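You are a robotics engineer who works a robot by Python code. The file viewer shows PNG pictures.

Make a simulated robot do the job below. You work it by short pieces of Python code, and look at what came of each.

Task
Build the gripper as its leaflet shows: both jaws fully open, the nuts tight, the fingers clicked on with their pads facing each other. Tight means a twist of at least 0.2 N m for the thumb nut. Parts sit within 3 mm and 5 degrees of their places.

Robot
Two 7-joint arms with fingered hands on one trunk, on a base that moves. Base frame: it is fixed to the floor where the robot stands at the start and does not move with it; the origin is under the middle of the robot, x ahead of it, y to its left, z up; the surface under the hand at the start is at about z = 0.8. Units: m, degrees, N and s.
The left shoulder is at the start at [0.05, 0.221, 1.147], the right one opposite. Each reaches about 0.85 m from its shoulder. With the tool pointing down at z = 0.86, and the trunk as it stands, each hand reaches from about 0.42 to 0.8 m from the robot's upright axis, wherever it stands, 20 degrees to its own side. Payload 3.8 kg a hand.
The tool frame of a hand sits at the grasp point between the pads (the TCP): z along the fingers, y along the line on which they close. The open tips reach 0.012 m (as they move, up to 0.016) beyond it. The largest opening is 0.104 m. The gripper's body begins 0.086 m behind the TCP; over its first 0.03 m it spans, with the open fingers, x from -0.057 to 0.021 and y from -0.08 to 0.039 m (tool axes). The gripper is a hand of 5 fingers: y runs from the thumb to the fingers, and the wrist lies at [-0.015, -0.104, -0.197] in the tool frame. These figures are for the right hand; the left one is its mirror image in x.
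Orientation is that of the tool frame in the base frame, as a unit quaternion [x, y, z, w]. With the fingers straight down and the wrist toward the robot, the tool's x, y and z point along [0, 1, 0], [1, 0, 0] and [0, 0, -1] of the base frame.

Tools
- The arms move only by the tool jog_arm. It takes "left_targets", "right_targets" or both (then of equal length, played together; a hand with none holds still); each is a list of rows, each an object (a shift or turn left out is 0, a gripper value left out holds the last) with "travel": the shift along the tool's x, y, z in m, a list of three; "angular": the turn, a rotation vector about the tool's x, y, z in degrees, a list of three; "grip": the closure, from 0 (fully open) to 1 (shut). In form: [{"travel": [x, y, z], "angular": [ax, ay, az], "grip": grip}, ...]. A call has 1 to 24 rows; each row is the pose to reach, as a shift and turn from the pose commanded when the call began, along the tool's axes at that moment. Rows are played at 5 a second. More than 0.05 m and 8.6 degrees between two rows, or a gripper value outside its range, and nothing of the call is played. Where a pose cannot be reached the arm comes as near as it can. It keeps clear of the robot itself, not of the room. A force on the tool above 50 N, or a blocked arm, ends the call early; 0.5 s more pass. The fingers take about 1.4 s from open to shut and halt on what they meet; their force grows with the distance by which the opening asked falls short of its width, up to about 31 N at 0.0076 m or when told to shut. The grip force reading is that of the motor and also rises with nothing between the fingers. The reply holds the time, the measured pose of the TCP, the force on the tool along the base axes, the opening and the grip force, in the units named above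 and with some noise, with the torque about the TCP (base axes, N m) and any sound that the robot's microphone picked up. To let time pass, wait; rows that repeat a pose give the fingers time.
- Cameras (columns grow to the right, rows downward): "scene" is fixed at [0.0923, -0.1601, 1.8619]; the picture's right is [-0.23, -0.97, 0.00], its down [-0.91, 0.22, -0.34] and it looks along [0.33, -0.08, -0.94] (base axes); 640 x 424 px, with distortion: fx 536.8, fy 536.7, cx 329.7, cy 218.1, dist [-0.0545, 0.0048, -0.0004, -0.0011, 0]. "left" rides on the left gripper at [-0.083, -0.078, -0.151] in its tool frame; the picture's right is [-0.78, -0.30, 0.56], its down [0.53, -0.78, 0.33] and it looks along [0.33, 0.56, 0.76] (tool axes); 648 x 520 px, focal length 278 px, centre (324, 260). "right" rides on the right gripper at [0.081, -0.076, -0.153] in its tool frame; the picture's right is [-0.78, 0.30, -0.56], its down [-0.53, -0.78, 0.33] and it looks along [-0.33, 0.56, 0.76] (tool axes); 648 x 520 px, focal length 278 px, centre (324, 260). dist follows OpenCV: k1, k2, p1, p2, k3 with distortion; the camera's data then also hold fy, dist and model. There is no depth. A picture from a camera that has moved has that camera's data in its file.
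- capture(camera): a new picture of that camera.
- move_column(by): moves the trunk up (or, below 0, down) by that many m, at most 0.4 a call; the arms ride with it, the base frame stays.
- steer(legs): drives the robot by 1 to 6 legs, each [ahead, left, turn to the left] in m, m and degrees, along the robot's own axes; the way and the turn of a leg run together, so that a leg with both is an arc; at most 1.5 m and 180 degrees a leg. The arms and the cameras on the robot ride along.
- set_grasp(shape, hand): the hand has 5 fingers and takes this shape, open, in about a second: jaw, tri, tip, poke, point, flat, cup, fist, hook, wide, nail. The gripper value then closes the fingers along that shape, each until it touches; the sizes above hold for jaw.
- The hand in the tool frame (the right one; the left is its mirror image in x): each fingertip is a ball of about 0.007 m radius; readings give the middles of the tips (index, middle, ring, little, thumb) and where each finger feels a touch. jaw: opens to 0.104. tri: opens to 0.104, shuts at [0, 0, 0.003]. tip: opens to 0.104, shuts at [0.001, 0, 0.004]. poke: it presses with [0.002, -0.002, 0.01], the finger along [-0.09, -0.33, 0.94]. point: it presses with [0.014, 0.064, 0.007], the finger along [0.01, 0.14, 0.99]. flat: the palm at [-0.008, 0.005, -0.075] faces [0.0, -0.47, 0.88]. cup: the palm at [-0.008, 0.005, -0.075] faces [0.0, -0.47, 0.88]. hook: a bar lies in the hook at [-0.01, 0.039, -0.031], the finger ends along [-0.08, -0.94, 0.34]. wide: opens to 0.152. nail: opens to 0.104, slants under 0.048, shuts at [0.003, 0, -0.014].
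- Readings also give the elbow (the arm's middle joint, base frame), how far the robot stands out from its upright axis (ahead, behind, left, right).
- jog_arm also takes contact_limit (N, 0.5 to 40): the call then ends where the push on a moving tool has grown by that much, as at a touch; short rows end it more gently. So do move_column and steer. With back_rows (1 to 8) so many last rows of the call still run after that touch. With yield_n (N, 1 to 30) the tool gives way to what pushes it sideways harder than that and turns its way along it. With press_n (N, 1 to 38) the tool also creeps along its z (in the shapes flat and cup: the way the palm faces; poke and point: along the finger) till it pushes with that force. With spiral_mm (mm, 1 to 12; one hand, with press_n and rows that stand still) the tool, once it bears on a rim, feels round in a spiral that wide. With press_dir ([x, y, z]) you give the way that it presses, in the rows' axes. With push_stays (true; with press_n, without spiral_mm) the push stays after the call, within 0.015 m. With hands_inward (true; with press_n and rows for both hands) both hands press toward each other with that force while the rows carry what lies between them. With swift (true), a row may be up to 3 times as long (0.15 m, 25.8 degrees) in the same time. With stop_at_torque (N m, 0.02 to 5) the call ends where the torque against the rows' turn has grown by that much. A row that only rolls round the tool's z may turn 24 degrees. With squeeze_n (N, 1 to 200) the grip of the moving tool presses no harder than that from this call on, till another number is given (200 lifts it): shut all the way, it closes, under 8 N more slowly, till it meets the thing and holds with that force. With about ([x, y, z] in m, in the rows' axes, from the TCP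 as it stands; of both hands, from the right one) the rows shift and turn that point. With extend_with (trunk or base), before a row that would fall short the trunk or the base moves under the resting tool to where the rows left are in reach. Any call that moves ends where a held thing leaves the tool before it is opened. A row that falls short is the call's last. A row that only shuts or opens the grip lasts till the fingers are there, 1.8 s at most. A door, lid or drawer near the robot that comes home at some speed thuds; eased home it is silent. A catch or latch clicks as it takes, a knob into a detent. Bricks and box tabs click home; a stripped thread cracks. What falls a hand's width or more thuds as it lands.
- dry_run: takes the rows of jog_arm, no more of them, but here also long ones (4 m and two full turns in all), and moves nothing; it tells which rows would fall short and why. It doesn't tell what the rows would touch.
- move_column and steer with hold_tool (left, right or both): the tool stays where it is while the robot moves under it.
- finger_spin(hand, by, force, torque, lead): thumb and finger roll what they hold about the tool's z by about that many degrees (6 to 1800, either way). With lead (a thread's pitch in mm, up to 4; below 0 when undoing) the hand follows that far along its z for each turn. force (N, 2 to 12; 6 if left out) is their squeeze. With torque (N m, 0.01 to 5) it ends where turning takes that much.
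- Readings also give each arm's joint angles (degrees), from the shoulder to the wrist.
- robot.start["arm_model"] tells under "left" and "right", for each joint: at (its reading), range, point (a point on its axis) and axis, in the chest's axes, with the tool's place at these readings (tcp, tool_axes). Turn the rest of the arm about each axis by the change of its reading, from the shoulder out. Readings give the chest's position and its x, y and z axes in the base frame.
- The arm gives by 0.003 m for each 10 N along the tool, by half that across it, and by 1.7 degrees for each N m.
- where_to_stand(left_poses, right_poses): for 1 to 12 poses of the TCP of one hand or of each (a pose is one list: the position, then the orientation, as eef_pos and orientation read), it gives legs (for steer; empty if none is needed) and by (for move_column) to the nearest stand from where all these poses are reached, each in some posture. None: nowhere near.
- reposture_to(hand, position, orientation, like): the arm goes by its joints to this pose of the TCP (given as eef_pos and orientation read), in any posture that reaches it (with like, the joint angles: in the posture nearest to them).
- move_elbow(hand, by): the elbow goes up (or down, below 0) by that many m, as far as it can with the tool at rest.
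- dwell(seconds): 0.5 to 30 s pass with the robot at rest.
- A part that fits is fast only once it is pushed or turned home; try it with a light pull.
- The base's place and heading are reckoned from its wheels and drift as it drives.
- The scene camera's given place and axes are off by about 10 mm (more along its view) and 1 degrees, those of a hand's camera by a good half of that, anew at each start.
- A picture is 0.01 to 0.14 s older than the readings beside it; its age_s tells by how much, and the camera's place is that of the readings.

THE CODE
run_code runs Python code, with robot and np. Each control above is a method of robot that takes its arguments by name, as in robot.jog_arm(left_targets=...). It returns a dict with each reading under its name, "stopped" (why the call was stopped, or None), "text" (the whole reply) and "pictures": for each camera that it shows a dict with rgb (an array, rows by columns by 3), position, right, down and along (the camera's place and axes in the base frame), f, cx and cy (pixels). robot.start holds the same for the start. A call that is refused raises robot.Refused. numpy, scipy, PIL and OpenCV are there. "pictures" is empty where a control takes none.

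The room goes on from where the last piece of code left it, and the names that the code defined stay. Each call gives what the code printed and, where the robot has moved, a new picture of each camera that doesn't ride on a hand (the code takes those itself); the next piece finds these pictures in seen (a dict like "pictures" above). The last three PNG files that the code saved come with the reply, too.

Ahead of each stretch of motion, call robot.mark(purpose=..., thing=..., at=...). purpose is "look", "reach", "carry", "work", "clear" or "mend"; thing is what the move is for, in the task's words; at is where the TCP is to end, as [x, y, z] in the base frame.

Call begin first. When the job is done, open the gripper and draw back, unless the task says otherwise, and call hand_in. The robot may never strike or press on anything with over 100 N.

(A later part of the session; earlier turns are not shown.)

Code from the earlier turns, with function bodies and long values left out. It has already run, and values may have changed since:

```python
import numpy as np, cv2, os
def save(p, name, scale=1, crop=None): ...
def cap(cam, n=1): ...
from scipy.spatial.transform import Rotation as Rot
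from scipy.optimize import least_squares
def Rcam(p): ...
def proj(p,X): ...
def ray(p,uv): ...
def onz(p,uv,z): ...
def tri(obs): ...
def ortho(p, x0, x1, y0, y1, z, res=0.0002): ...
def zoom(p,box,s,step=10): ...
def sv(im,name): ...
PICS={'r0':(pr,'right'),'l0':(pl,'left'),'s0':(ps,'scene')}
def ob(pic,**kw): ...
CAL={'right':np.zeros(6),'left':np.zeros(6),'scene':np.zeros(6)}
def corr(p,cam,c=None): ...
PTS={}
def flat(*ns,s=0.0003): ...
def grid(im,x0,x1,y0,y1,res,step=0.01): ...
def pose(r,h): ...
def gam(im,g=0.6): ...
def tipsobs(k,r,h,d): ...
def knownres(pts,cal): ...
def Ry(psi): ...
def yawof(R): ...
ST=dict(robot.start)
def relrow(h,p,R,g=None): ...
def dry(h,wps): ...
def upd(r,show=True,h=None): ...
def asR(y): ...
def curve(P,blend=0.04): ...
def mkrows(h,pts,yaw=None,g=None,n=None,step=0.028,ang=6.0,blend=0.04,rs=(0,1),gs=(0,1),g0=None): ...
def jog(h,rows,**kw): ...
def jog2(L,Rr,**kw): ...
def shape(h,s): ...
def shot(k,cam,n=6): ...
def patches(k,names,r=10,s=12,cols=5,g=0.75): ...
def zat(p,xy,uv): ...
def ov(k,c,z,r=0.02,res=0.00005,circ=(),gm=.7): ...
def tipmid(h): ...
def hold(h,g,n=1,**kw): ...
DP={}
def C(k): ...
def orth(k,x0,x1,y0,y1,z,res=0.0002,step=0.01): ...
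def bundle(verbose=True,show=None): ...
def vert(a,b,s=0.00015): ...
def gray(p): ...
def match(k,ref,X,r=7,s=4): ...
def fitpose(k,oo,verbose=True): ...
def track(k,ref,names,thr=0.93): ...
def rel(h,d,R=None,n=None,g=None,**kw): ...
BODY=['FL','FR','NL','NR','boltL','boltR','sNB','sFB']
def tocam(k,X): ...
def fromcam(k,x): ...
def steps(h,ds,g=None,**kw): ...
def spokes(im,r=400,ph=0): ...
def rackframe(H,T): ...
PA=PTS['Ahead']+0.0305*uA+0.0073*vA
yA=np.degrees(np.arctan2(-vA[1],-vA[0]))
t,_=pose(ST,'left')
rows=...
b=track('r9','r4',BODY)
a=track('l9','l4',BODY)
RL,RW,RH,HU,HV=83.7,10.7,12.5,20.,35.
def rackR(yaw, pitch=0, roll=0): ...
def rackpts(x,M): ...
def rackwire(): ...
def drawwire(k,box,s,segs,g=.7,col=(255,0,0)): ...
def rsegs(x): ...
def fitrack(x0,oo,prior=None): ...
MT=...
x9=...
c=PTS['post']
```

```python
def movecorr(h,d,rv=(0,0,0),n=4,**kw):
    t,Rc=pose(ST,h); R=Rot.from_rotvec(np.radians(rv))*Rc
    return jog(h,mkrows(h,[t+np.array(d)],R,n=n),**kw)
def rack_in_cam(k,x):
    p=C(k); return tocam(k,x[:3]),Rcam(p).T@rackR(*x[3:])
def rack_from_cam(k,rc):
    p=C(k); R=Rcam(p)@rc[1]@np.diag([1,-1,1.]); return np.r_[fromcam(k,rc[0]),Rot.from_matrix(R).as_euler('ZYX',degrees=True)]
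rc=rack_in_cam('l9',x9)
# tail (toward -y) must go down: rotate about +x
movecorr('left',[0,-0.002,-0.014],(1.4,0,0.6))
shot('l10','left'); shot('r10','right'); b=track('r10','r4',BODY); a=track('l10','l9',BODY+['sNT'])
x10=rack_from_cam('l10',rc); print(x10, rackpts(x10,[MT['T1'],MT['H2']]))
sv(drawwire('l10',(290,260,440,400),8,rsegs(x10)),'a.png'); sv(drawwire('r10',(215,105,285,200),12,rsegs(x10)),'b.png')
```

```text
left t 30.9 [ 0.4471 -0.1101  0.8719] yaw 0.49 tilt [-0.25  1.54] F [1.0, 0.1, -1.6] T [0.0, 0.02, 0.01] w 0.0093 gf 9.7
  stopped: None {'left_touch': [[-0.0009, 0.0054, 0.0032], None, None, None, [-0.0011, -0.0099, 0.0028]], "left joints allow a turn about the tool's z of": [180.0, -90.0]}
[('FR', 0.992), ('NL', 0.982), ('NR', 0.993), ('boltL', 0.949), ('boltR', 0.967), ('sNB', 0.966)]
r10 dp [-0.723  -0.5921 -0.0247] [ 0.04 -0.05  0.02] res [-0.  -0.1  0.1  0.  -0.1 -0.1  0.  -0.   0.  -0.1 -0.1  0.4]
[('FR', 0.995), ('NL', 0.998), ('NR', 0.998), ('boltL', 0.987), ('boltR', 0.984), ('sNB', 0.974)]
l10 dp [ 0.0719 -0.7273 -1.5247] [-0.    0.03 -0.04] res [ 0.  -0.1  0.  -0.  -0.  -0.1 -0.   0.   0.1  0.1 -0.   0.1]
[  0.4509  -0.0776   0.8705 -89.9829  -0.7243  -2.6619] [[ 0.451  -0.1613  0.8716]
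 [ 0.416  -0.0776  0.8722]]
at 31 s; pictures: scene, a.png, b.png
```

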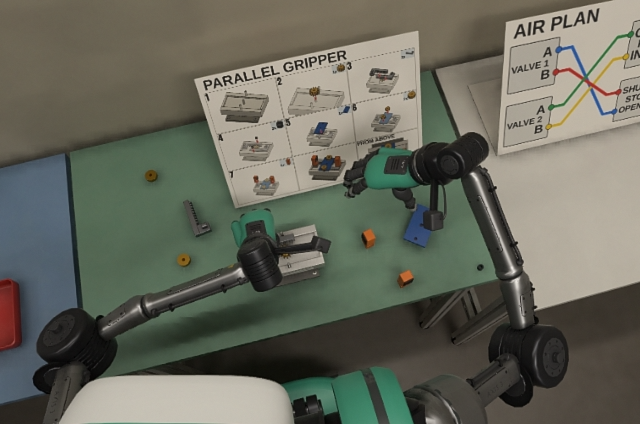

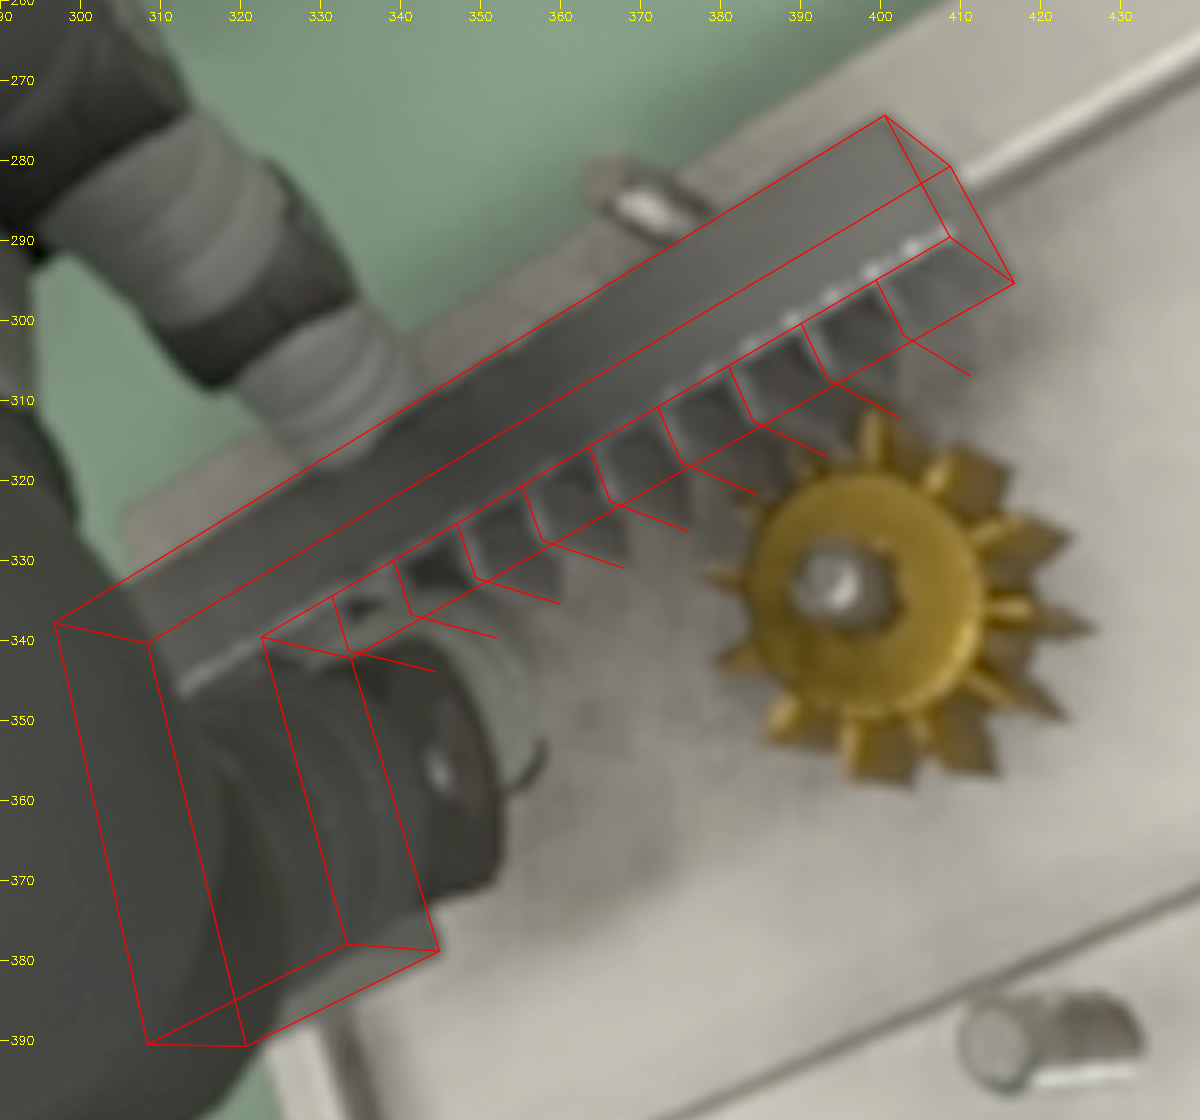

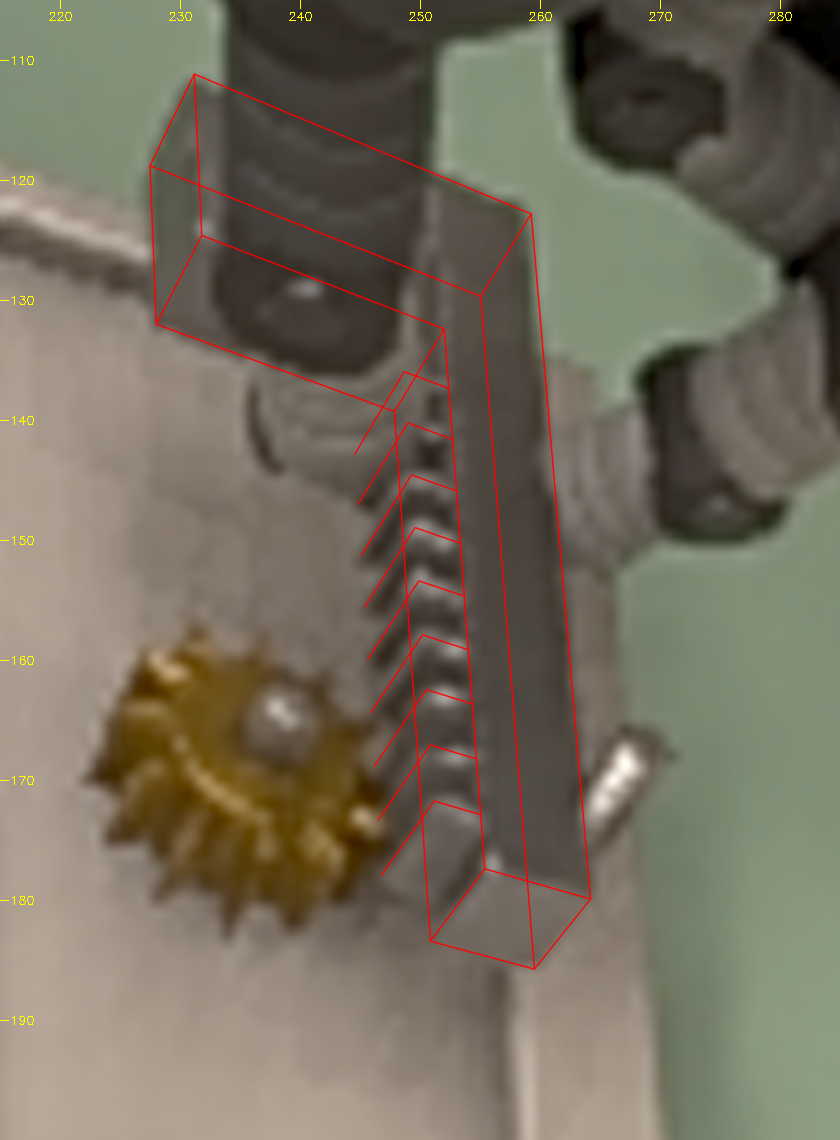

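```python
NSH=[10]
def look(refl,refr=None,names=None,n=4):
    NSH[0]+=1; kl,kr='l%d'%NSH[0],'r%d'%NSH[0]; names=names or BODY
    if refl: shot(kl,'left',n); track(kl,refl,names)
    if refr: shot(kr,'right',n); track(kr,refr,names)
    return kl,kr
movecorr('left',[0.0017,-0.0005,-0.003],(0.4,0.0,0.1),n=2)
kl,kr=look('l10','r4'); x=rack_from_cam(kl,rc); print(x,rackpts(x,[(40,0,-8)]))
sv(drawwire(kl,(290,260,440,400),8,rsegs(x)),'a.png'); sv(drawwire(kr,(215,105,285,200),12,rsegs(x)),'b.png')
```

```text
left t 31.6 [ 0.4472 -0.1098  0.8691] yaw 0.49 tilt [-0.17  1.78] F [-0.5, 0.1, -1.5] T [0.01, -0.02, -0.01] w 0.0093 gf 10.0
  stopped: None {'left_touch': [[-0.0013, 0.0052, 0.0039], None, None, None, [-0.0003, -0.0097, 0.0031]], "left joints allow a turn about the tool's z of": [180.0, -80.0]}
[('FL', 0.995), ('FR', 0.998), ('NL', 0.998), ('NR', 0.999), ('boltL', 0.987), ('boltR', 0.988), ('sNB', 0.979), ('sFB', 0.931)]
l11 dp [-0.4597  0.042   0.9444] [ 0.01 -0.06  0.01] res [-2.1  1.8  0.2  0.2  0.1 -0.1  0.1 -0.   0.1 -0.  -0.  -0.  -0.2 -0.2 -0.1 -0. ]
[('FR', 0.991), ('NL', 0.983), ('NR', 0.992), ('boltL', 0.942), ('boltR', 0.967), ('sNB', 0.957)]
r11 dp [-0.6675 -0.5747 -0.0607] [ 0.04 -0.05  0.02] res [-0.  -0.1  0.2 -0.  -0.1 -0.1 -0.  -0.  -0.  -0.  -0.1  0.4]
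[  0.4527  -0.0782   0.8677 -89.9967  -0.2902  -2.5463] [[ 0.4523 -0.1183  0.8599]]
at 32 s; pictures: scene, a.png, b.png
```

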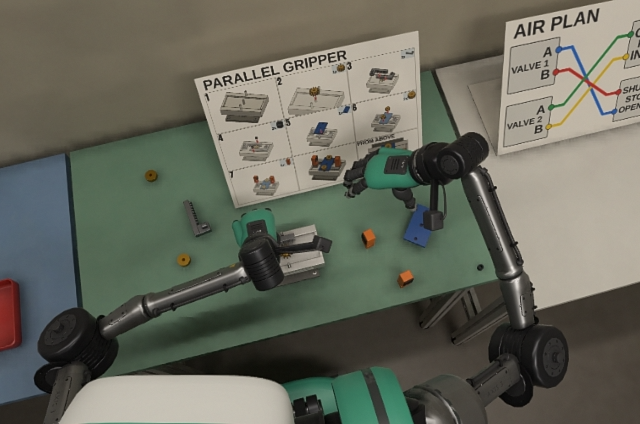

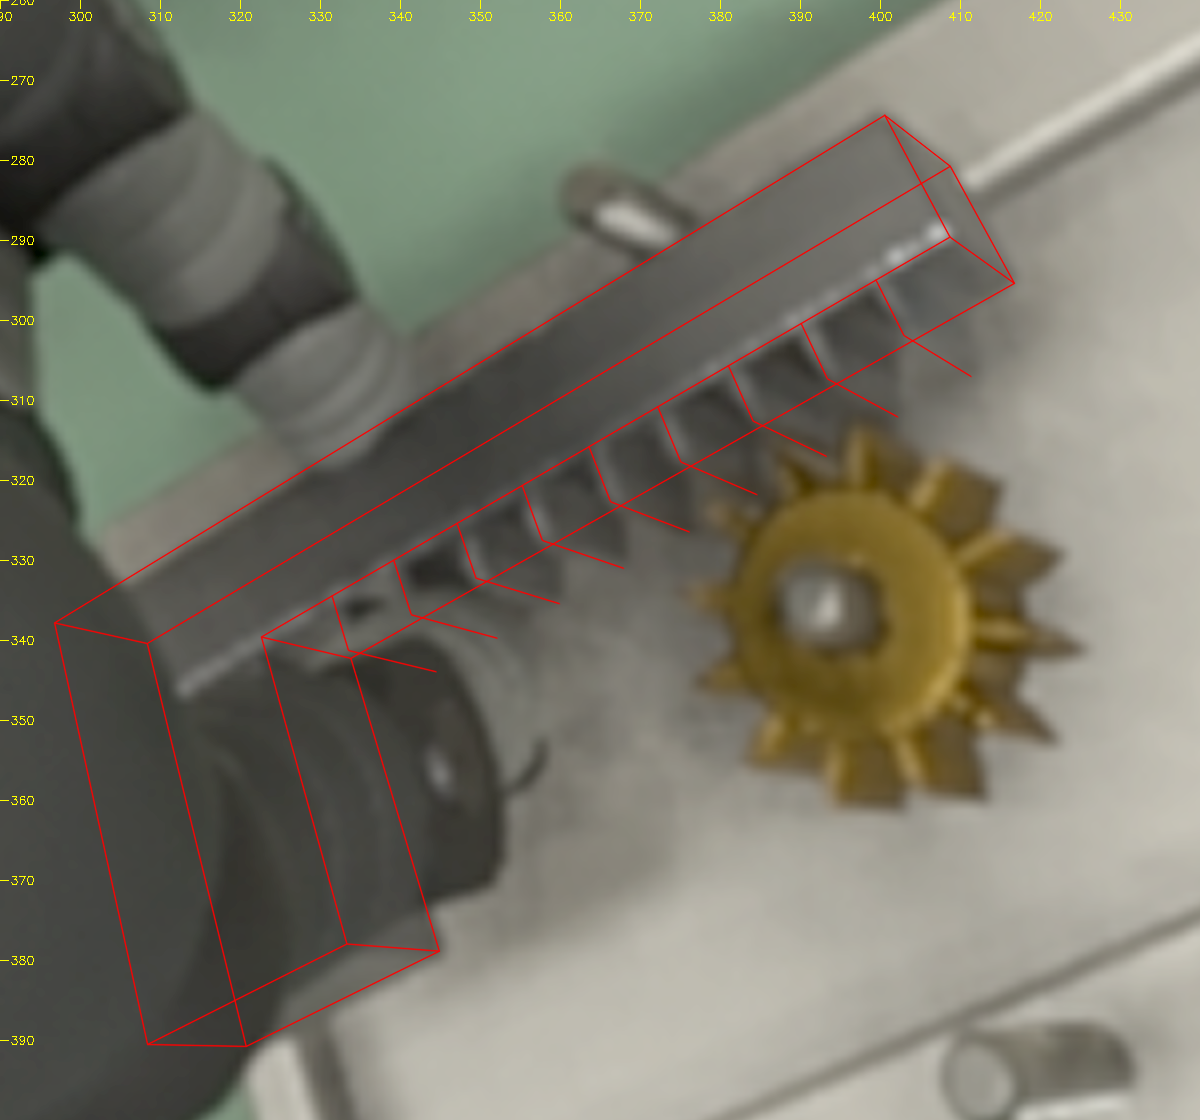

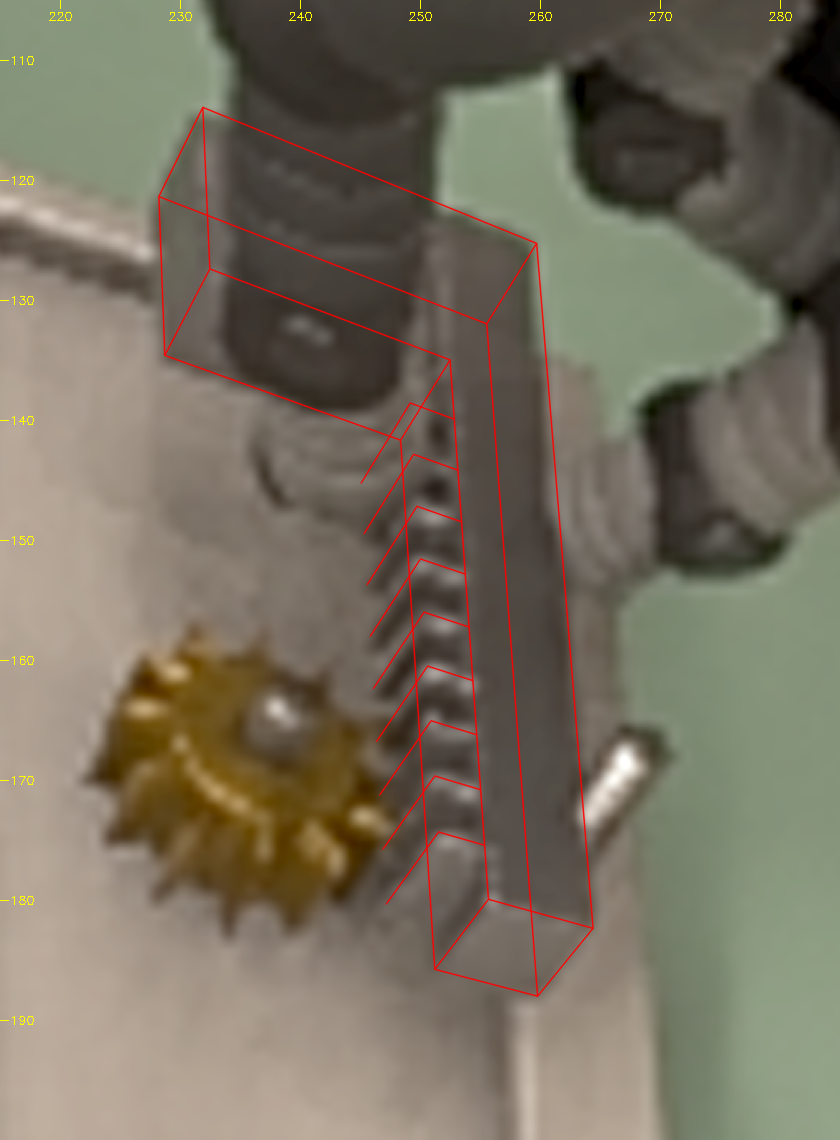

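```python
def fitpose(k,oo,verbose=True):
    p,c=PICS[k]; oo=list(oo)
    for it in range(3):
        def res(x): 
            q=corr(p,c,CAL[c]+x); return np.r_[np.concatenate([(proj(q,X)[0]-uv)/s for X,uv,s in oo]),x/np.array([.0008]*3+[.0017]*3)]
        s=least_squares(res,np.zeros(6),x_scale=.001,loss='soft_l1'); DP[k]=s.x
        e=np.linalg.norm(s.fun[:-6].reshape(-1,2),axis=1)
        if e.max()>3.2 and len(oo)>3: oo.pop(int(e.argmax()))
        else: break
    if verbose: print(k,'dp',(s.x[:3]*1000).round(1),np.degrees(s.x[3:]).round(2),'n',len(oo),'maxres %.2f'%(e.max()*oo[0][2]))
    return C(k)
def track(k,ref,names,thr=0.93):
    oo=[]
    for n in names:
        m=match(k,ref,PTS[n])
        if m and m[1]>thr: oo.append((PTS[n],m[0],0.25))
    if not oo: print(k,'no match')
    return fitpose(k,oo) if oo else C(k)
BODY=['FL','FR','NL','NR','boltL','boltR','sNB']
steps('left',[(-0.0001,0,-z) for z in np.arange(0.002,0.0145,0.002)],contact_limit=3)
kl,kr=look('l10','r4'); x=rack_from_cam(kl,rc); print(x)
sv(drawwire(kl,(290,260,440,400),8,rsegs(x)),'a.png'); sv(drawwire(kr,(215,105,285,200),12,rsegs(x)),'b.png')
```

```text
left t 33.6 [ 0.4485 -0.1117  0.8591] yaw 0.49 tilt [-0.09  1.86] F [0.1, -0.1, -0.8] T [-0.03, -0.05, 0.03] w 0.0094 gf 9.8
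  stopped: stopped in row 7 (left hand): the force on the tool changed by as much as was asked; the commanded pose now lies on the row's line, as far along as the tool got {'left_touch': [[-0.001, 0.0062, 0.0051], None, None, None, [-0.0015, -0.0097, 0.0019]], "left joints allow a turn about the tool's z of": [180.0, -80.0], 'stopped in row 7 (left hand)': "the force on the tool changed by as much as was asked; the commanded pose now lies on the row's line, as far along as the tool got"}
l12 dp [-0.1 -0.  -0.7] [ 0.03 -0.01  0.05] n 6 maxres 0.25
r12 dp [-0.8 -0.7  0. ] [ 0.03 -0.04  0.02] n 6 maxres 0.51
[  0.4537  -0.0785   0.8573 -89.9752  -0.3186  -2.6242]
at 34 s; pictures: scene, a.png, b.png
```

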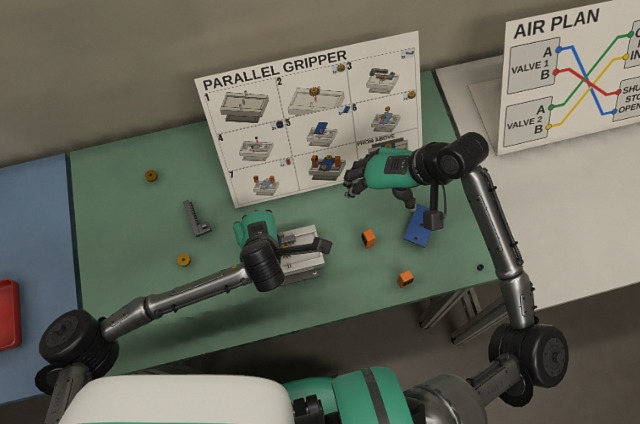

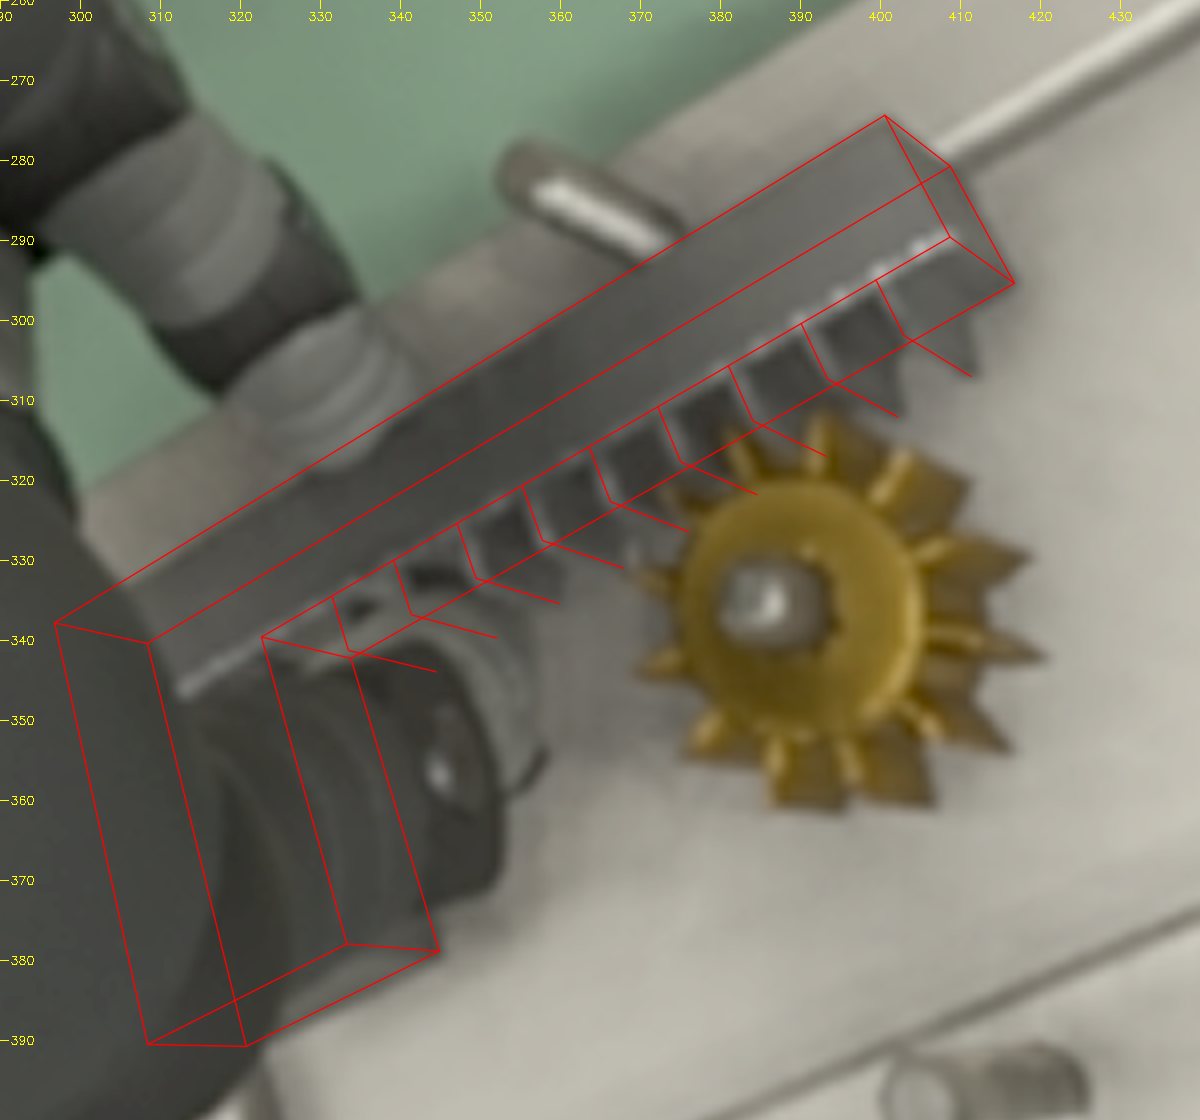

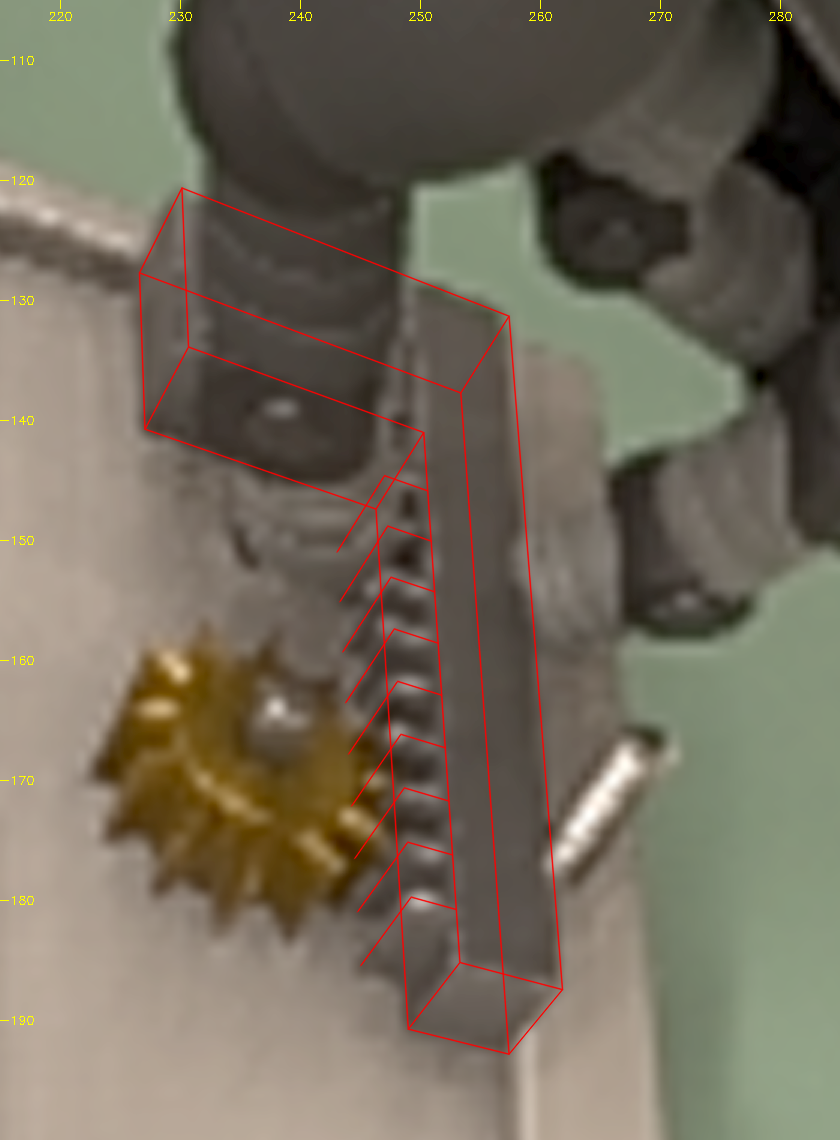

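```python
steps('left',[(-0.0009,0,0),(-0.001,0,-0.001),(-0.001,0,-0.002),(-0.001,0,-0.003),(-0.001,0,-0.004)],contact_limit=3)
kl,kr=look('l10','r4'); x=rack_from_cam(kl,rc); print(x)
sv(drawwire(kl,(290,260,440,400),8,rsegs(x)),'a.png'); sv(drawwire(kr,(215,105,285,200),12,rsegs(x)),'b.png')
```

```text
left t 35.0 [ 0.448  -0.1119  0.858 ] yaw 0.49 tilt [-0.17  1.78] F [0.1, -0.2, -0.9] T [0.01, -0.03, 0.0] w 0.0094 gf 10.5
  stopped: stopped in row 4 (left hand): the force on the tool changed by as much as was asked; the commanded pose now lies on the row's line, as far along as the tool got {'left_touch': [[-0.0005, 0.0063, 0.0055], None, None, None, [-0.0009, -0.0104, 0.0031]], "left joints allow a turn about the tool's z of": [180.0, -80.0], 'stopped in row 4 (left hand)': "the force on the tool changed by as much as was asked; the commanded pose now lies on the row's line, as far along as the tool got"}
l13 dp [ 0.2 -0.3 -0.7] [0.04 0.   0.08] n 6 maxres 0.45
r13 dp [-0.8 -0.7 -0.1] [ 0.03 -0.04  0.01] n 6 maxres 0.32
[  0.4524  -0.0794   0.8573 -89.9969  -0.3723  -2.6562]
at 35 s; pictures: scene, a.png, b.png
```

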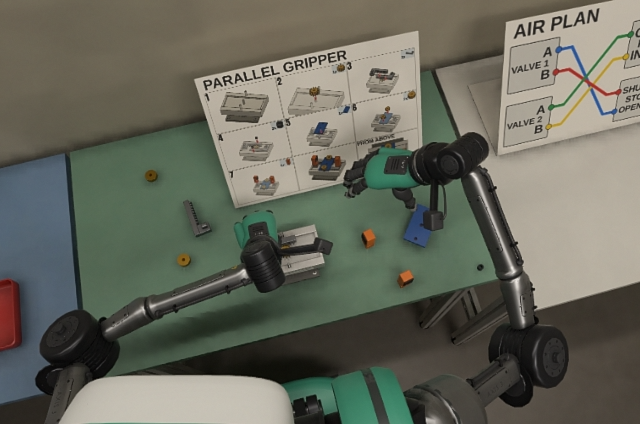

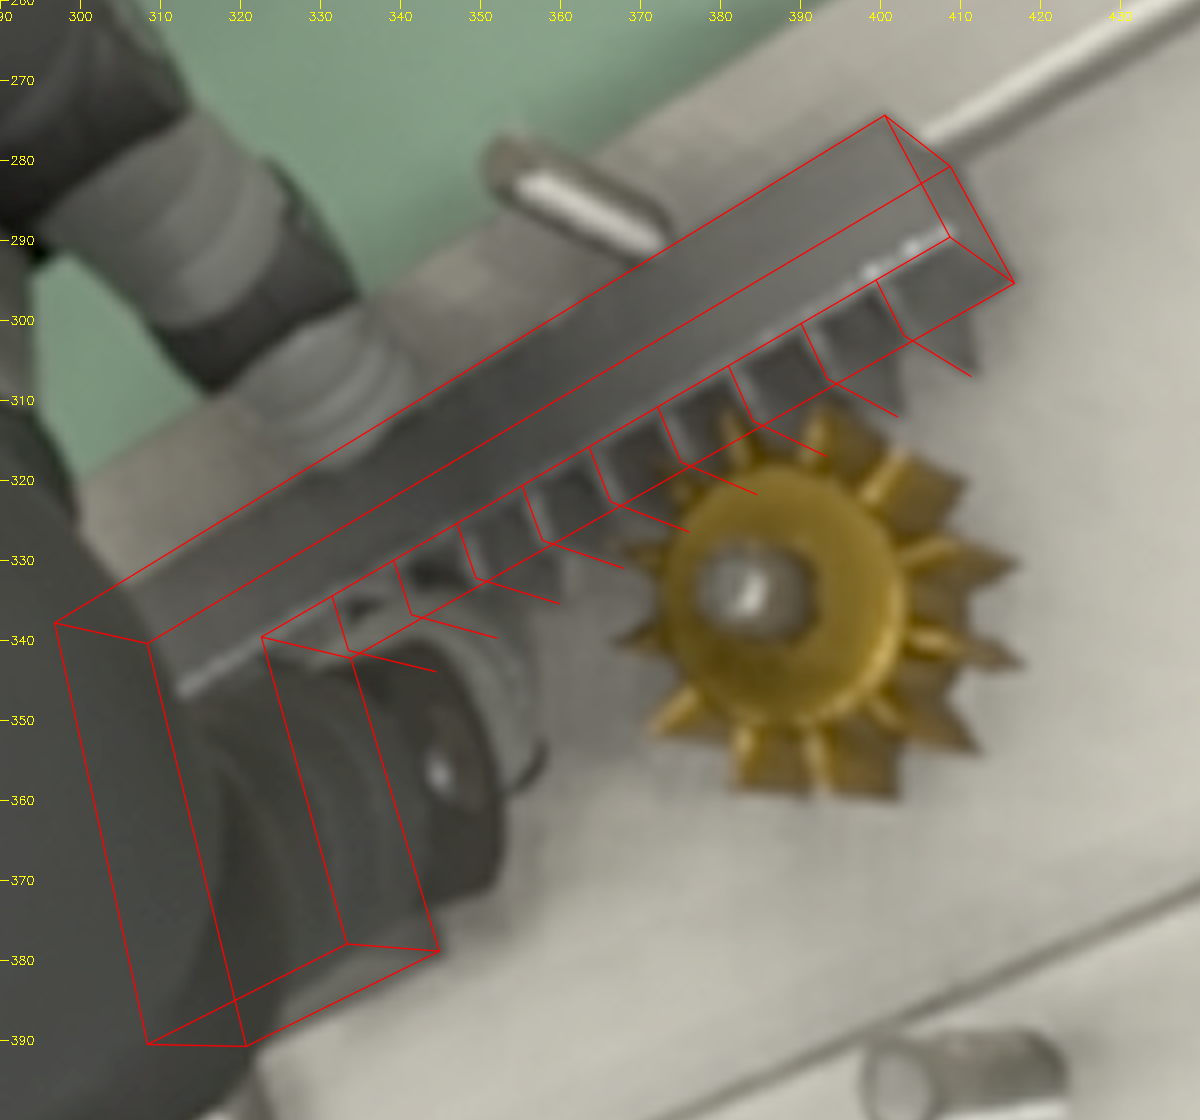

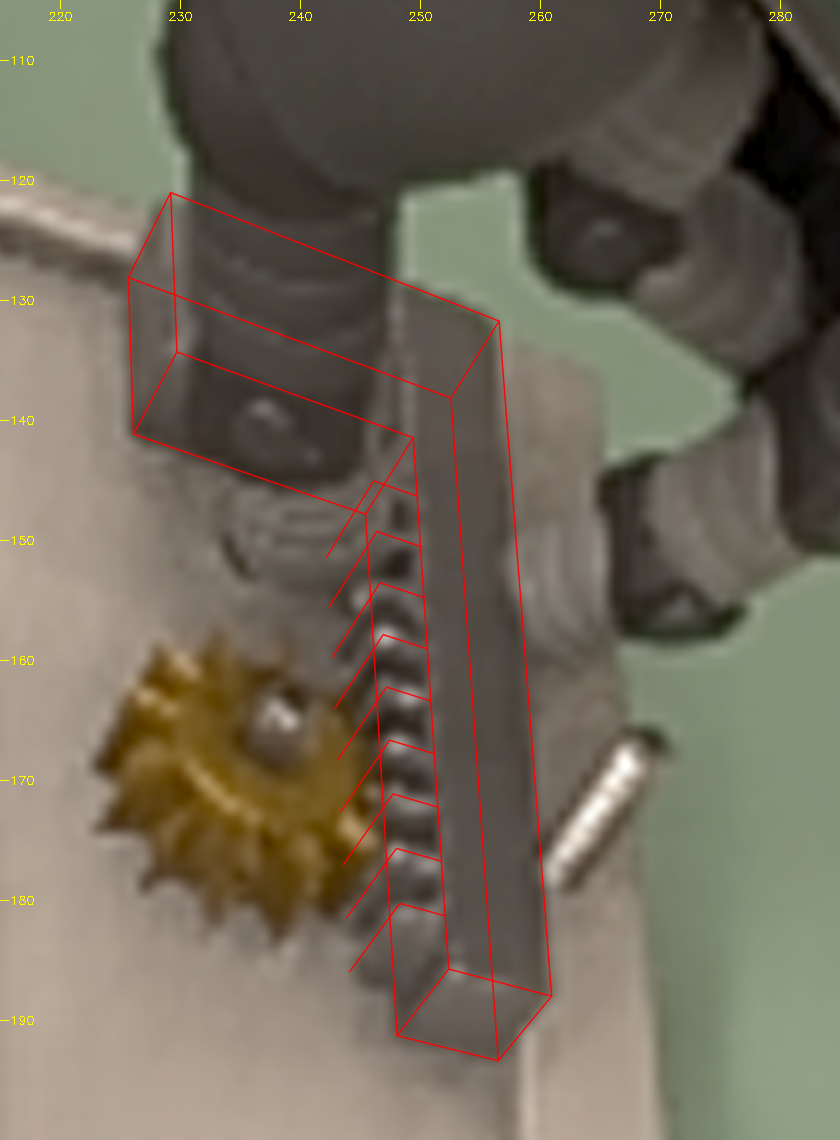

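```python
steps('left',[(0,0.0008,0.0002),(0,0.0016,0.0002)])
kl,kr=look('l10',None); x=rack_from_cam(kl,rc); print(x)
robot.mark(purpose='clear',thing='first jaw rack',at=[0.447,-0.11,0.89])
steps('left',[(0,0,0.0002),(0,0,0.0005),(0,0,0.001)],g=[0.85,0.8,0.78])
kl,kr=look('l10','r4')
xA=np.array([0.4524,-0.0778,0.854,-89.85,0,0])
sv(drawwire(kl,(290,260,440,400),8,rsegs(xA)),'a.png'); sv(drawwire(kr,(215,105,285,200),12,rsegs(xA)),'b.png')
```

```text
left t 35.7 [ 0.4459 -0.1095  0.8594] yaw 0.49 tilt [-0.09  1.7 ] F [0.2, 0.0, -1.7] T [0.02, 0.03, 0.04] w 0.0094 gf 10.6
  stopped: None {'left_touch': [[-0.0006, 0.0048, 0.004], None, None, None, [-0.0003, -0.0094, 0.0031]], "left joints allow a turn about the tool's z of": [180.0, -90.0]}
l14 dp [-0.6  0.3 -0.8] [ 0.   -0.03  0.05] n 6 maxres 0.15
[  0.4515  -0.0775   0.8575 -89.9804  -0.2657  -2.5776]
left t 37.5 [ 0.4451 -0.1087  0.86  ] yaw 0.49 tilt [-0.25  1.7 ] F [-0.4, -0.9, -0.4] T [0.02, -0.02, 0.01] w 0.0234 gf 0.1
  stopped: None {"left joints allow a turn about the tool's z of": [180.0, -90.0]}
l15 dp [ 0.1  0.1 -1.2] [0.01 0.   0.07] n 6 maxres 0.18
r15 dp [-0.8 -0.6 -0. ] [ 0.03 -0.04  0.02] n 6 maxres 0.32
at 38 s; pictures: scene, a.png, b.png
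```

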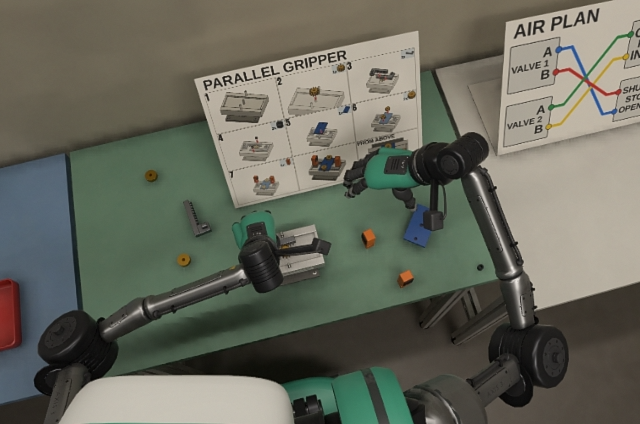

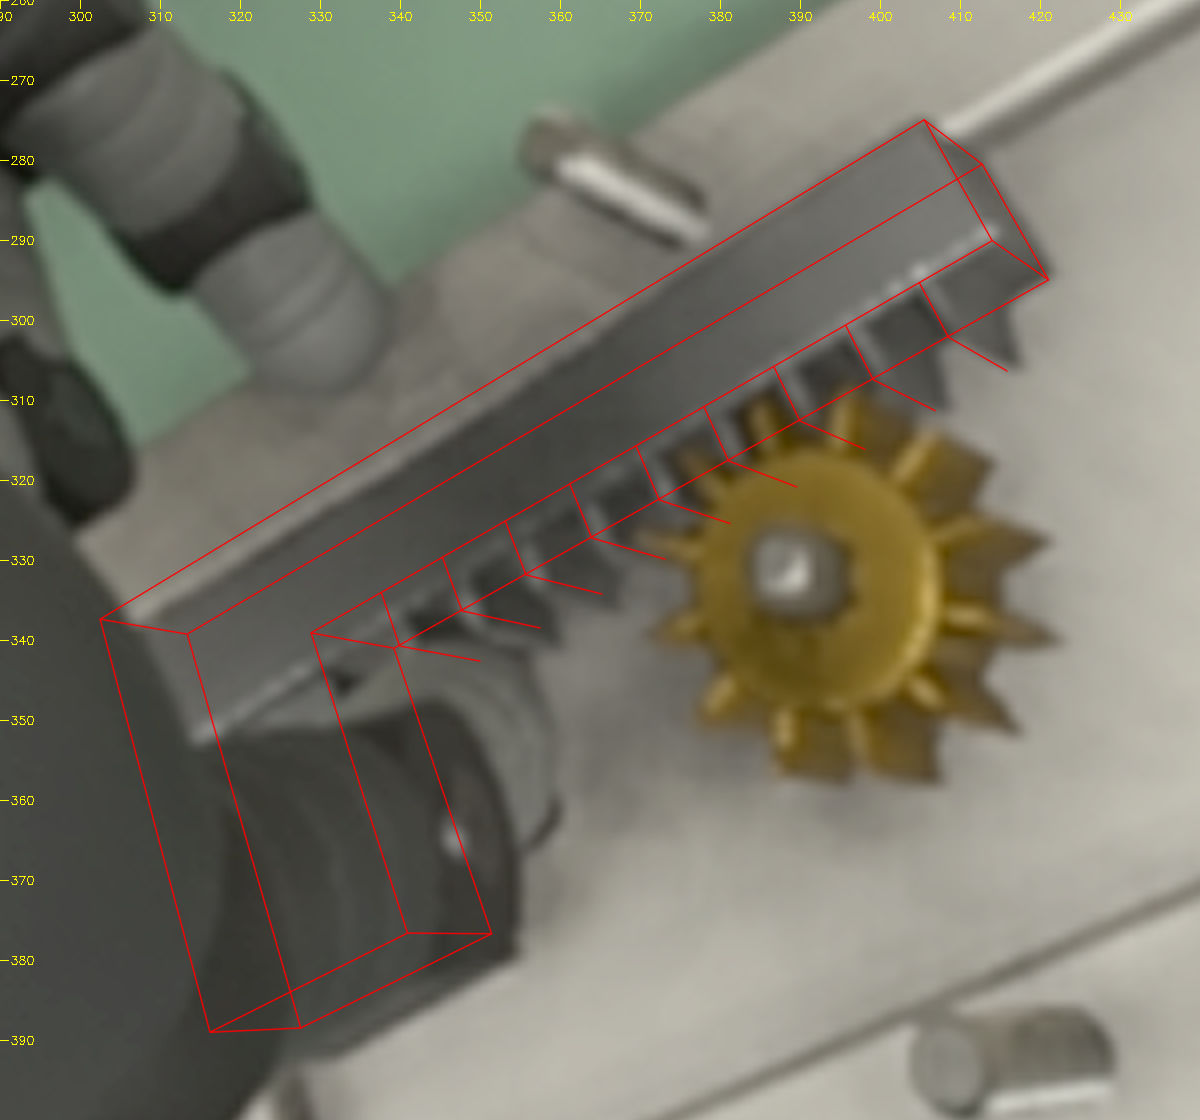

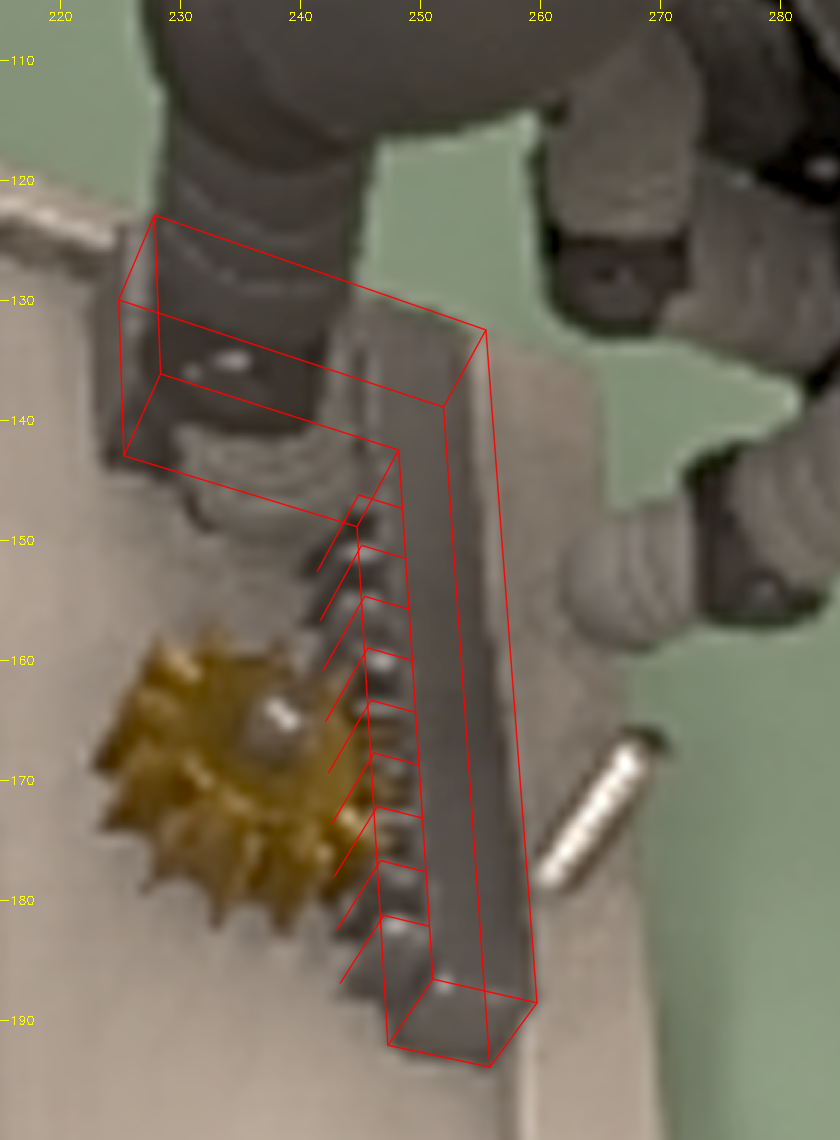

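```python
x=fitrack(xA,[('l15',MT['T1'],(405.8,274.5)),('l15',MT['T3'],(421.8,295)),('l15',MT['H3'],(355,380)),('l15',MT['t8'],(418,306)),('r15',MT['H1'],(253.8,132.8)),('r15',MT['T1'],(259.7,188.3)),('r15',MT['H3'],(223.7,144))])
robot.mark(purpose='work',thing='first jaw rack',at=[0.45,-0.109,0.859])
steps('left',[(d,0,-0.0005) for d in (0.0015,0.003,0.004,0.005,0.006)],contact_limit=2.5)
kl,kr=look('l10','r4')
sv(drawwire(kl,(290,260,440,400),8,rsegs(xA)),'a.png'); sv(drawwire(kr,(215,105,285,200),12,rsegs(xA)),'b.png')
```

```text
rack [  0.4497  -0.0782   0.8529 -88.325   -1.3616  -0.7301] res [ 0.   0.3  0.5 -0.4 -0.2 -0.7 -0.4  0.2 -0.6 -0.2 -0.   0.  -0.3 -0.4]
left t 38.9 [ 0.4519 -0.1098  0.8599] yaw 0.49 tilt [-0.25  1.7 ] F [-0.8, -0.6, -0.1] T [0.0, 0.05, 0.02] w 0.0232 gf 0.1
  stopped: None {'left_touch': [None, None, None, None, [-0.0013, -0.0149, 0.0054]], "left joints allow a turn about the tool's z of": [170.0, -80.0]}
l16 dp [-0.2  0.3 -1.4] [-0.01 -0.02  0.04] n 4 maxres 0.13
r16 dp [-0.8 -0.6 -0. ] [ 0.03 -0.03  0.01] n 6 maxres 0.26
at 39 s; pictures: scene, a.png, b.png
```

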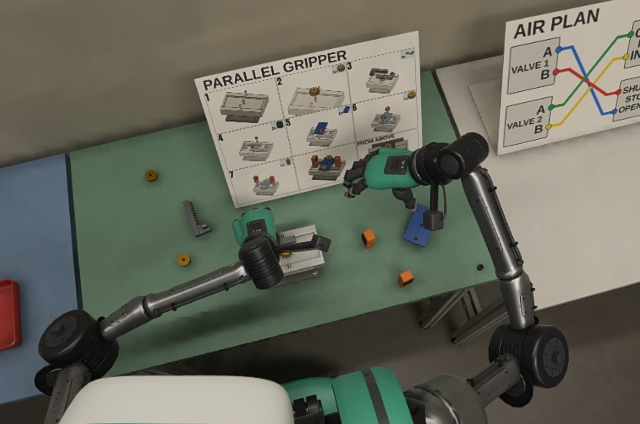

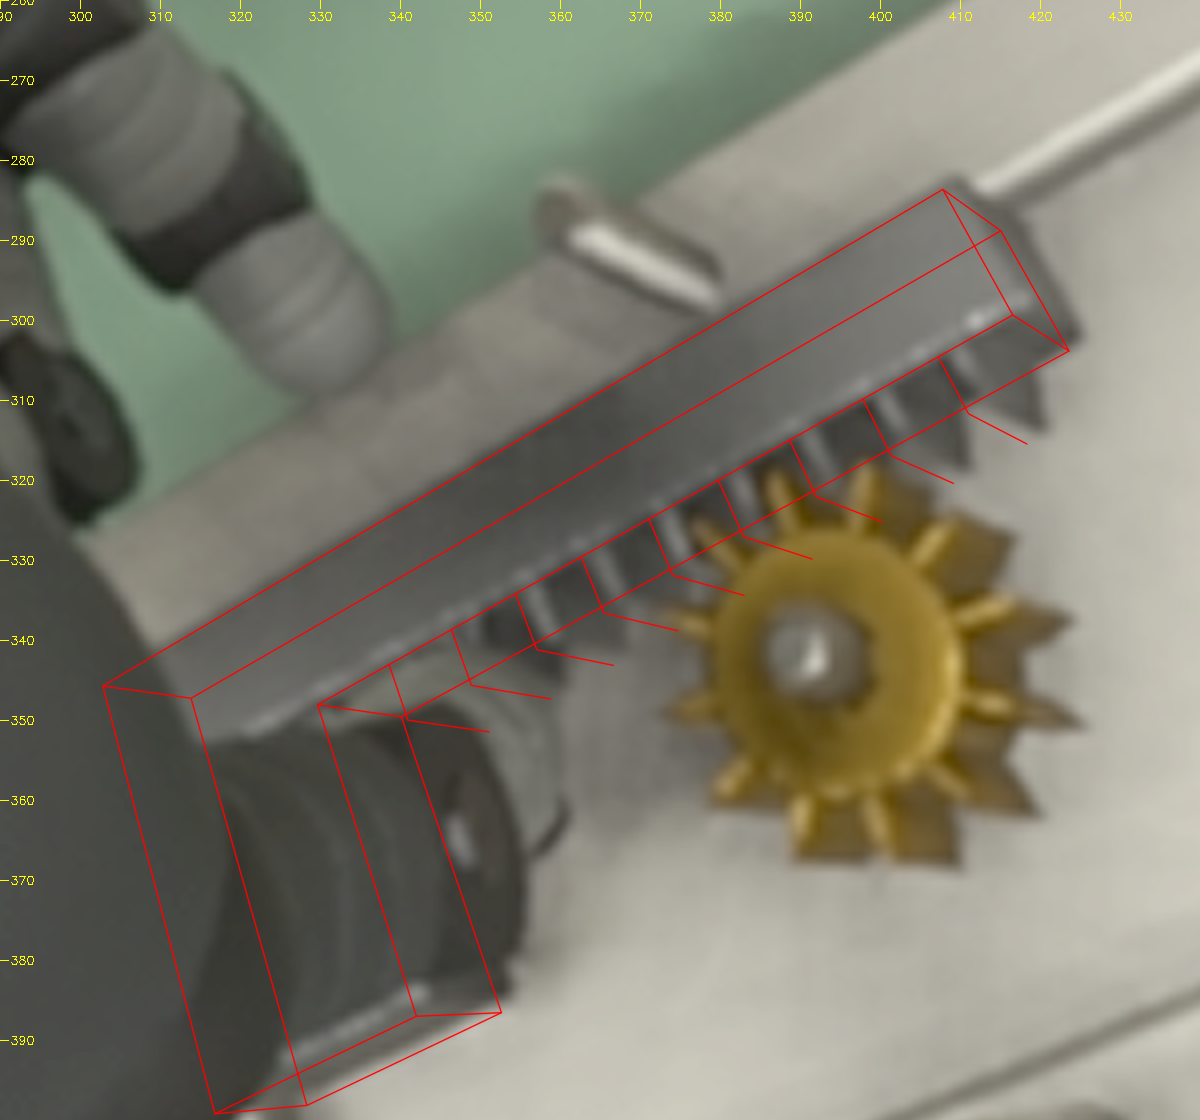

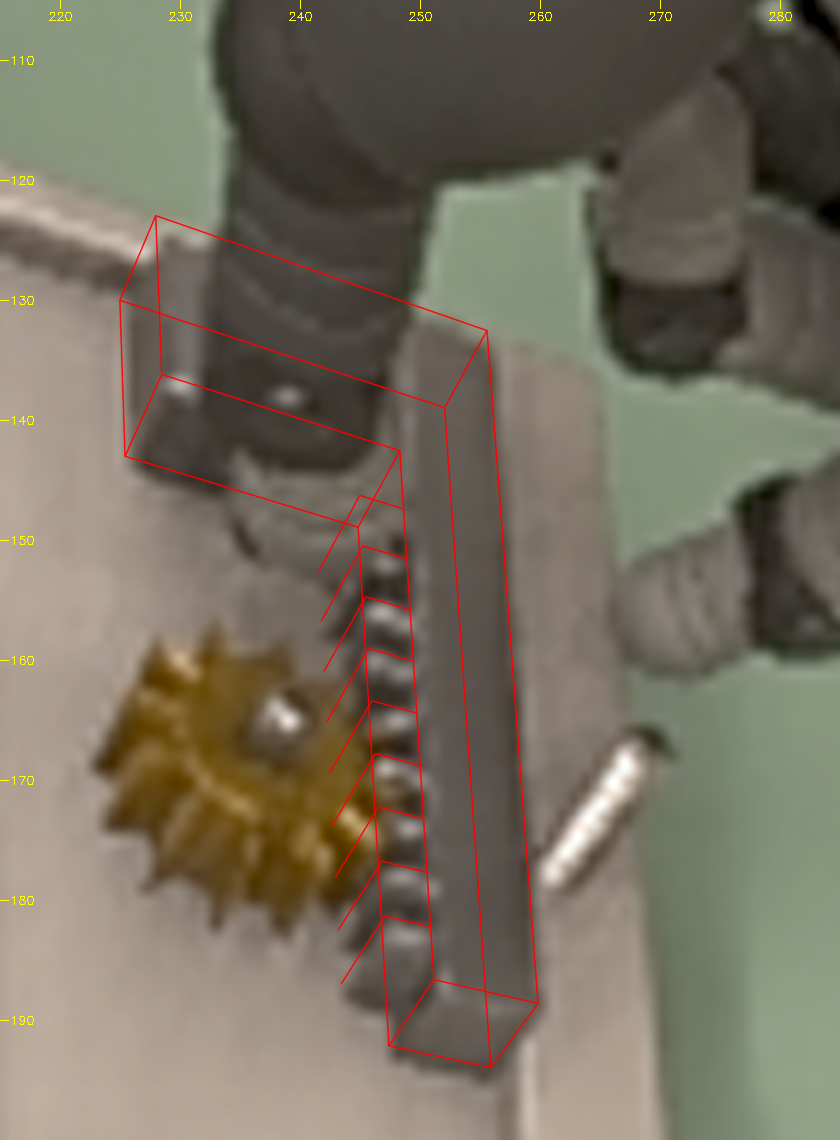

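```python
steps('left',[(-0.0015,0.0015,0)]+[(-0.002,d,0) for d in (0.003,0.004,0.005,0.006,0.007,0.008)],contact_limit=2.5)
kl,kr=look('l10','r4')
sv(drawwire(kl,(290,260,440,400),8,rsegs(xA)),'a.png'); sv(drawwire(kr,(215,105,285,200),12,rsegs(xA)),'b.png')
c=PTS['post']; sv(np.hstack([spokes(ov(kl,c,0.8545,circ=(.0095,.0135))),spokes(ov(kl,c,0.8415,circ=(.0135,)))]),'c.png')
```

```text
left t 40.8 [ 0.4509 -0.1015  0.8596] yaw 0.49 tilt [-0.25  1.7 ] F [0.1, -1.0, 1.2] T [-0.01, 0.02, 0.02] w 0.0232 gf 0.1
  stopped: None {'left_touch': [None, None, None, None, [0.0051, -0.0178, 0.0066]], "left joints allow a turn about the tool's z of": [180.0, -90.0]}
l17 dp [-0.  -0.5 -0.1] [-0.01 -0.01 -0.  ] n 6 maxres 0.56
r17 dp [-0.9 -0.7  0. ] [ 0.04 -0.04  0.01] n 6 maxres 0.34
at 41 s; pictures: scene, a.png, b.png, c.png
```

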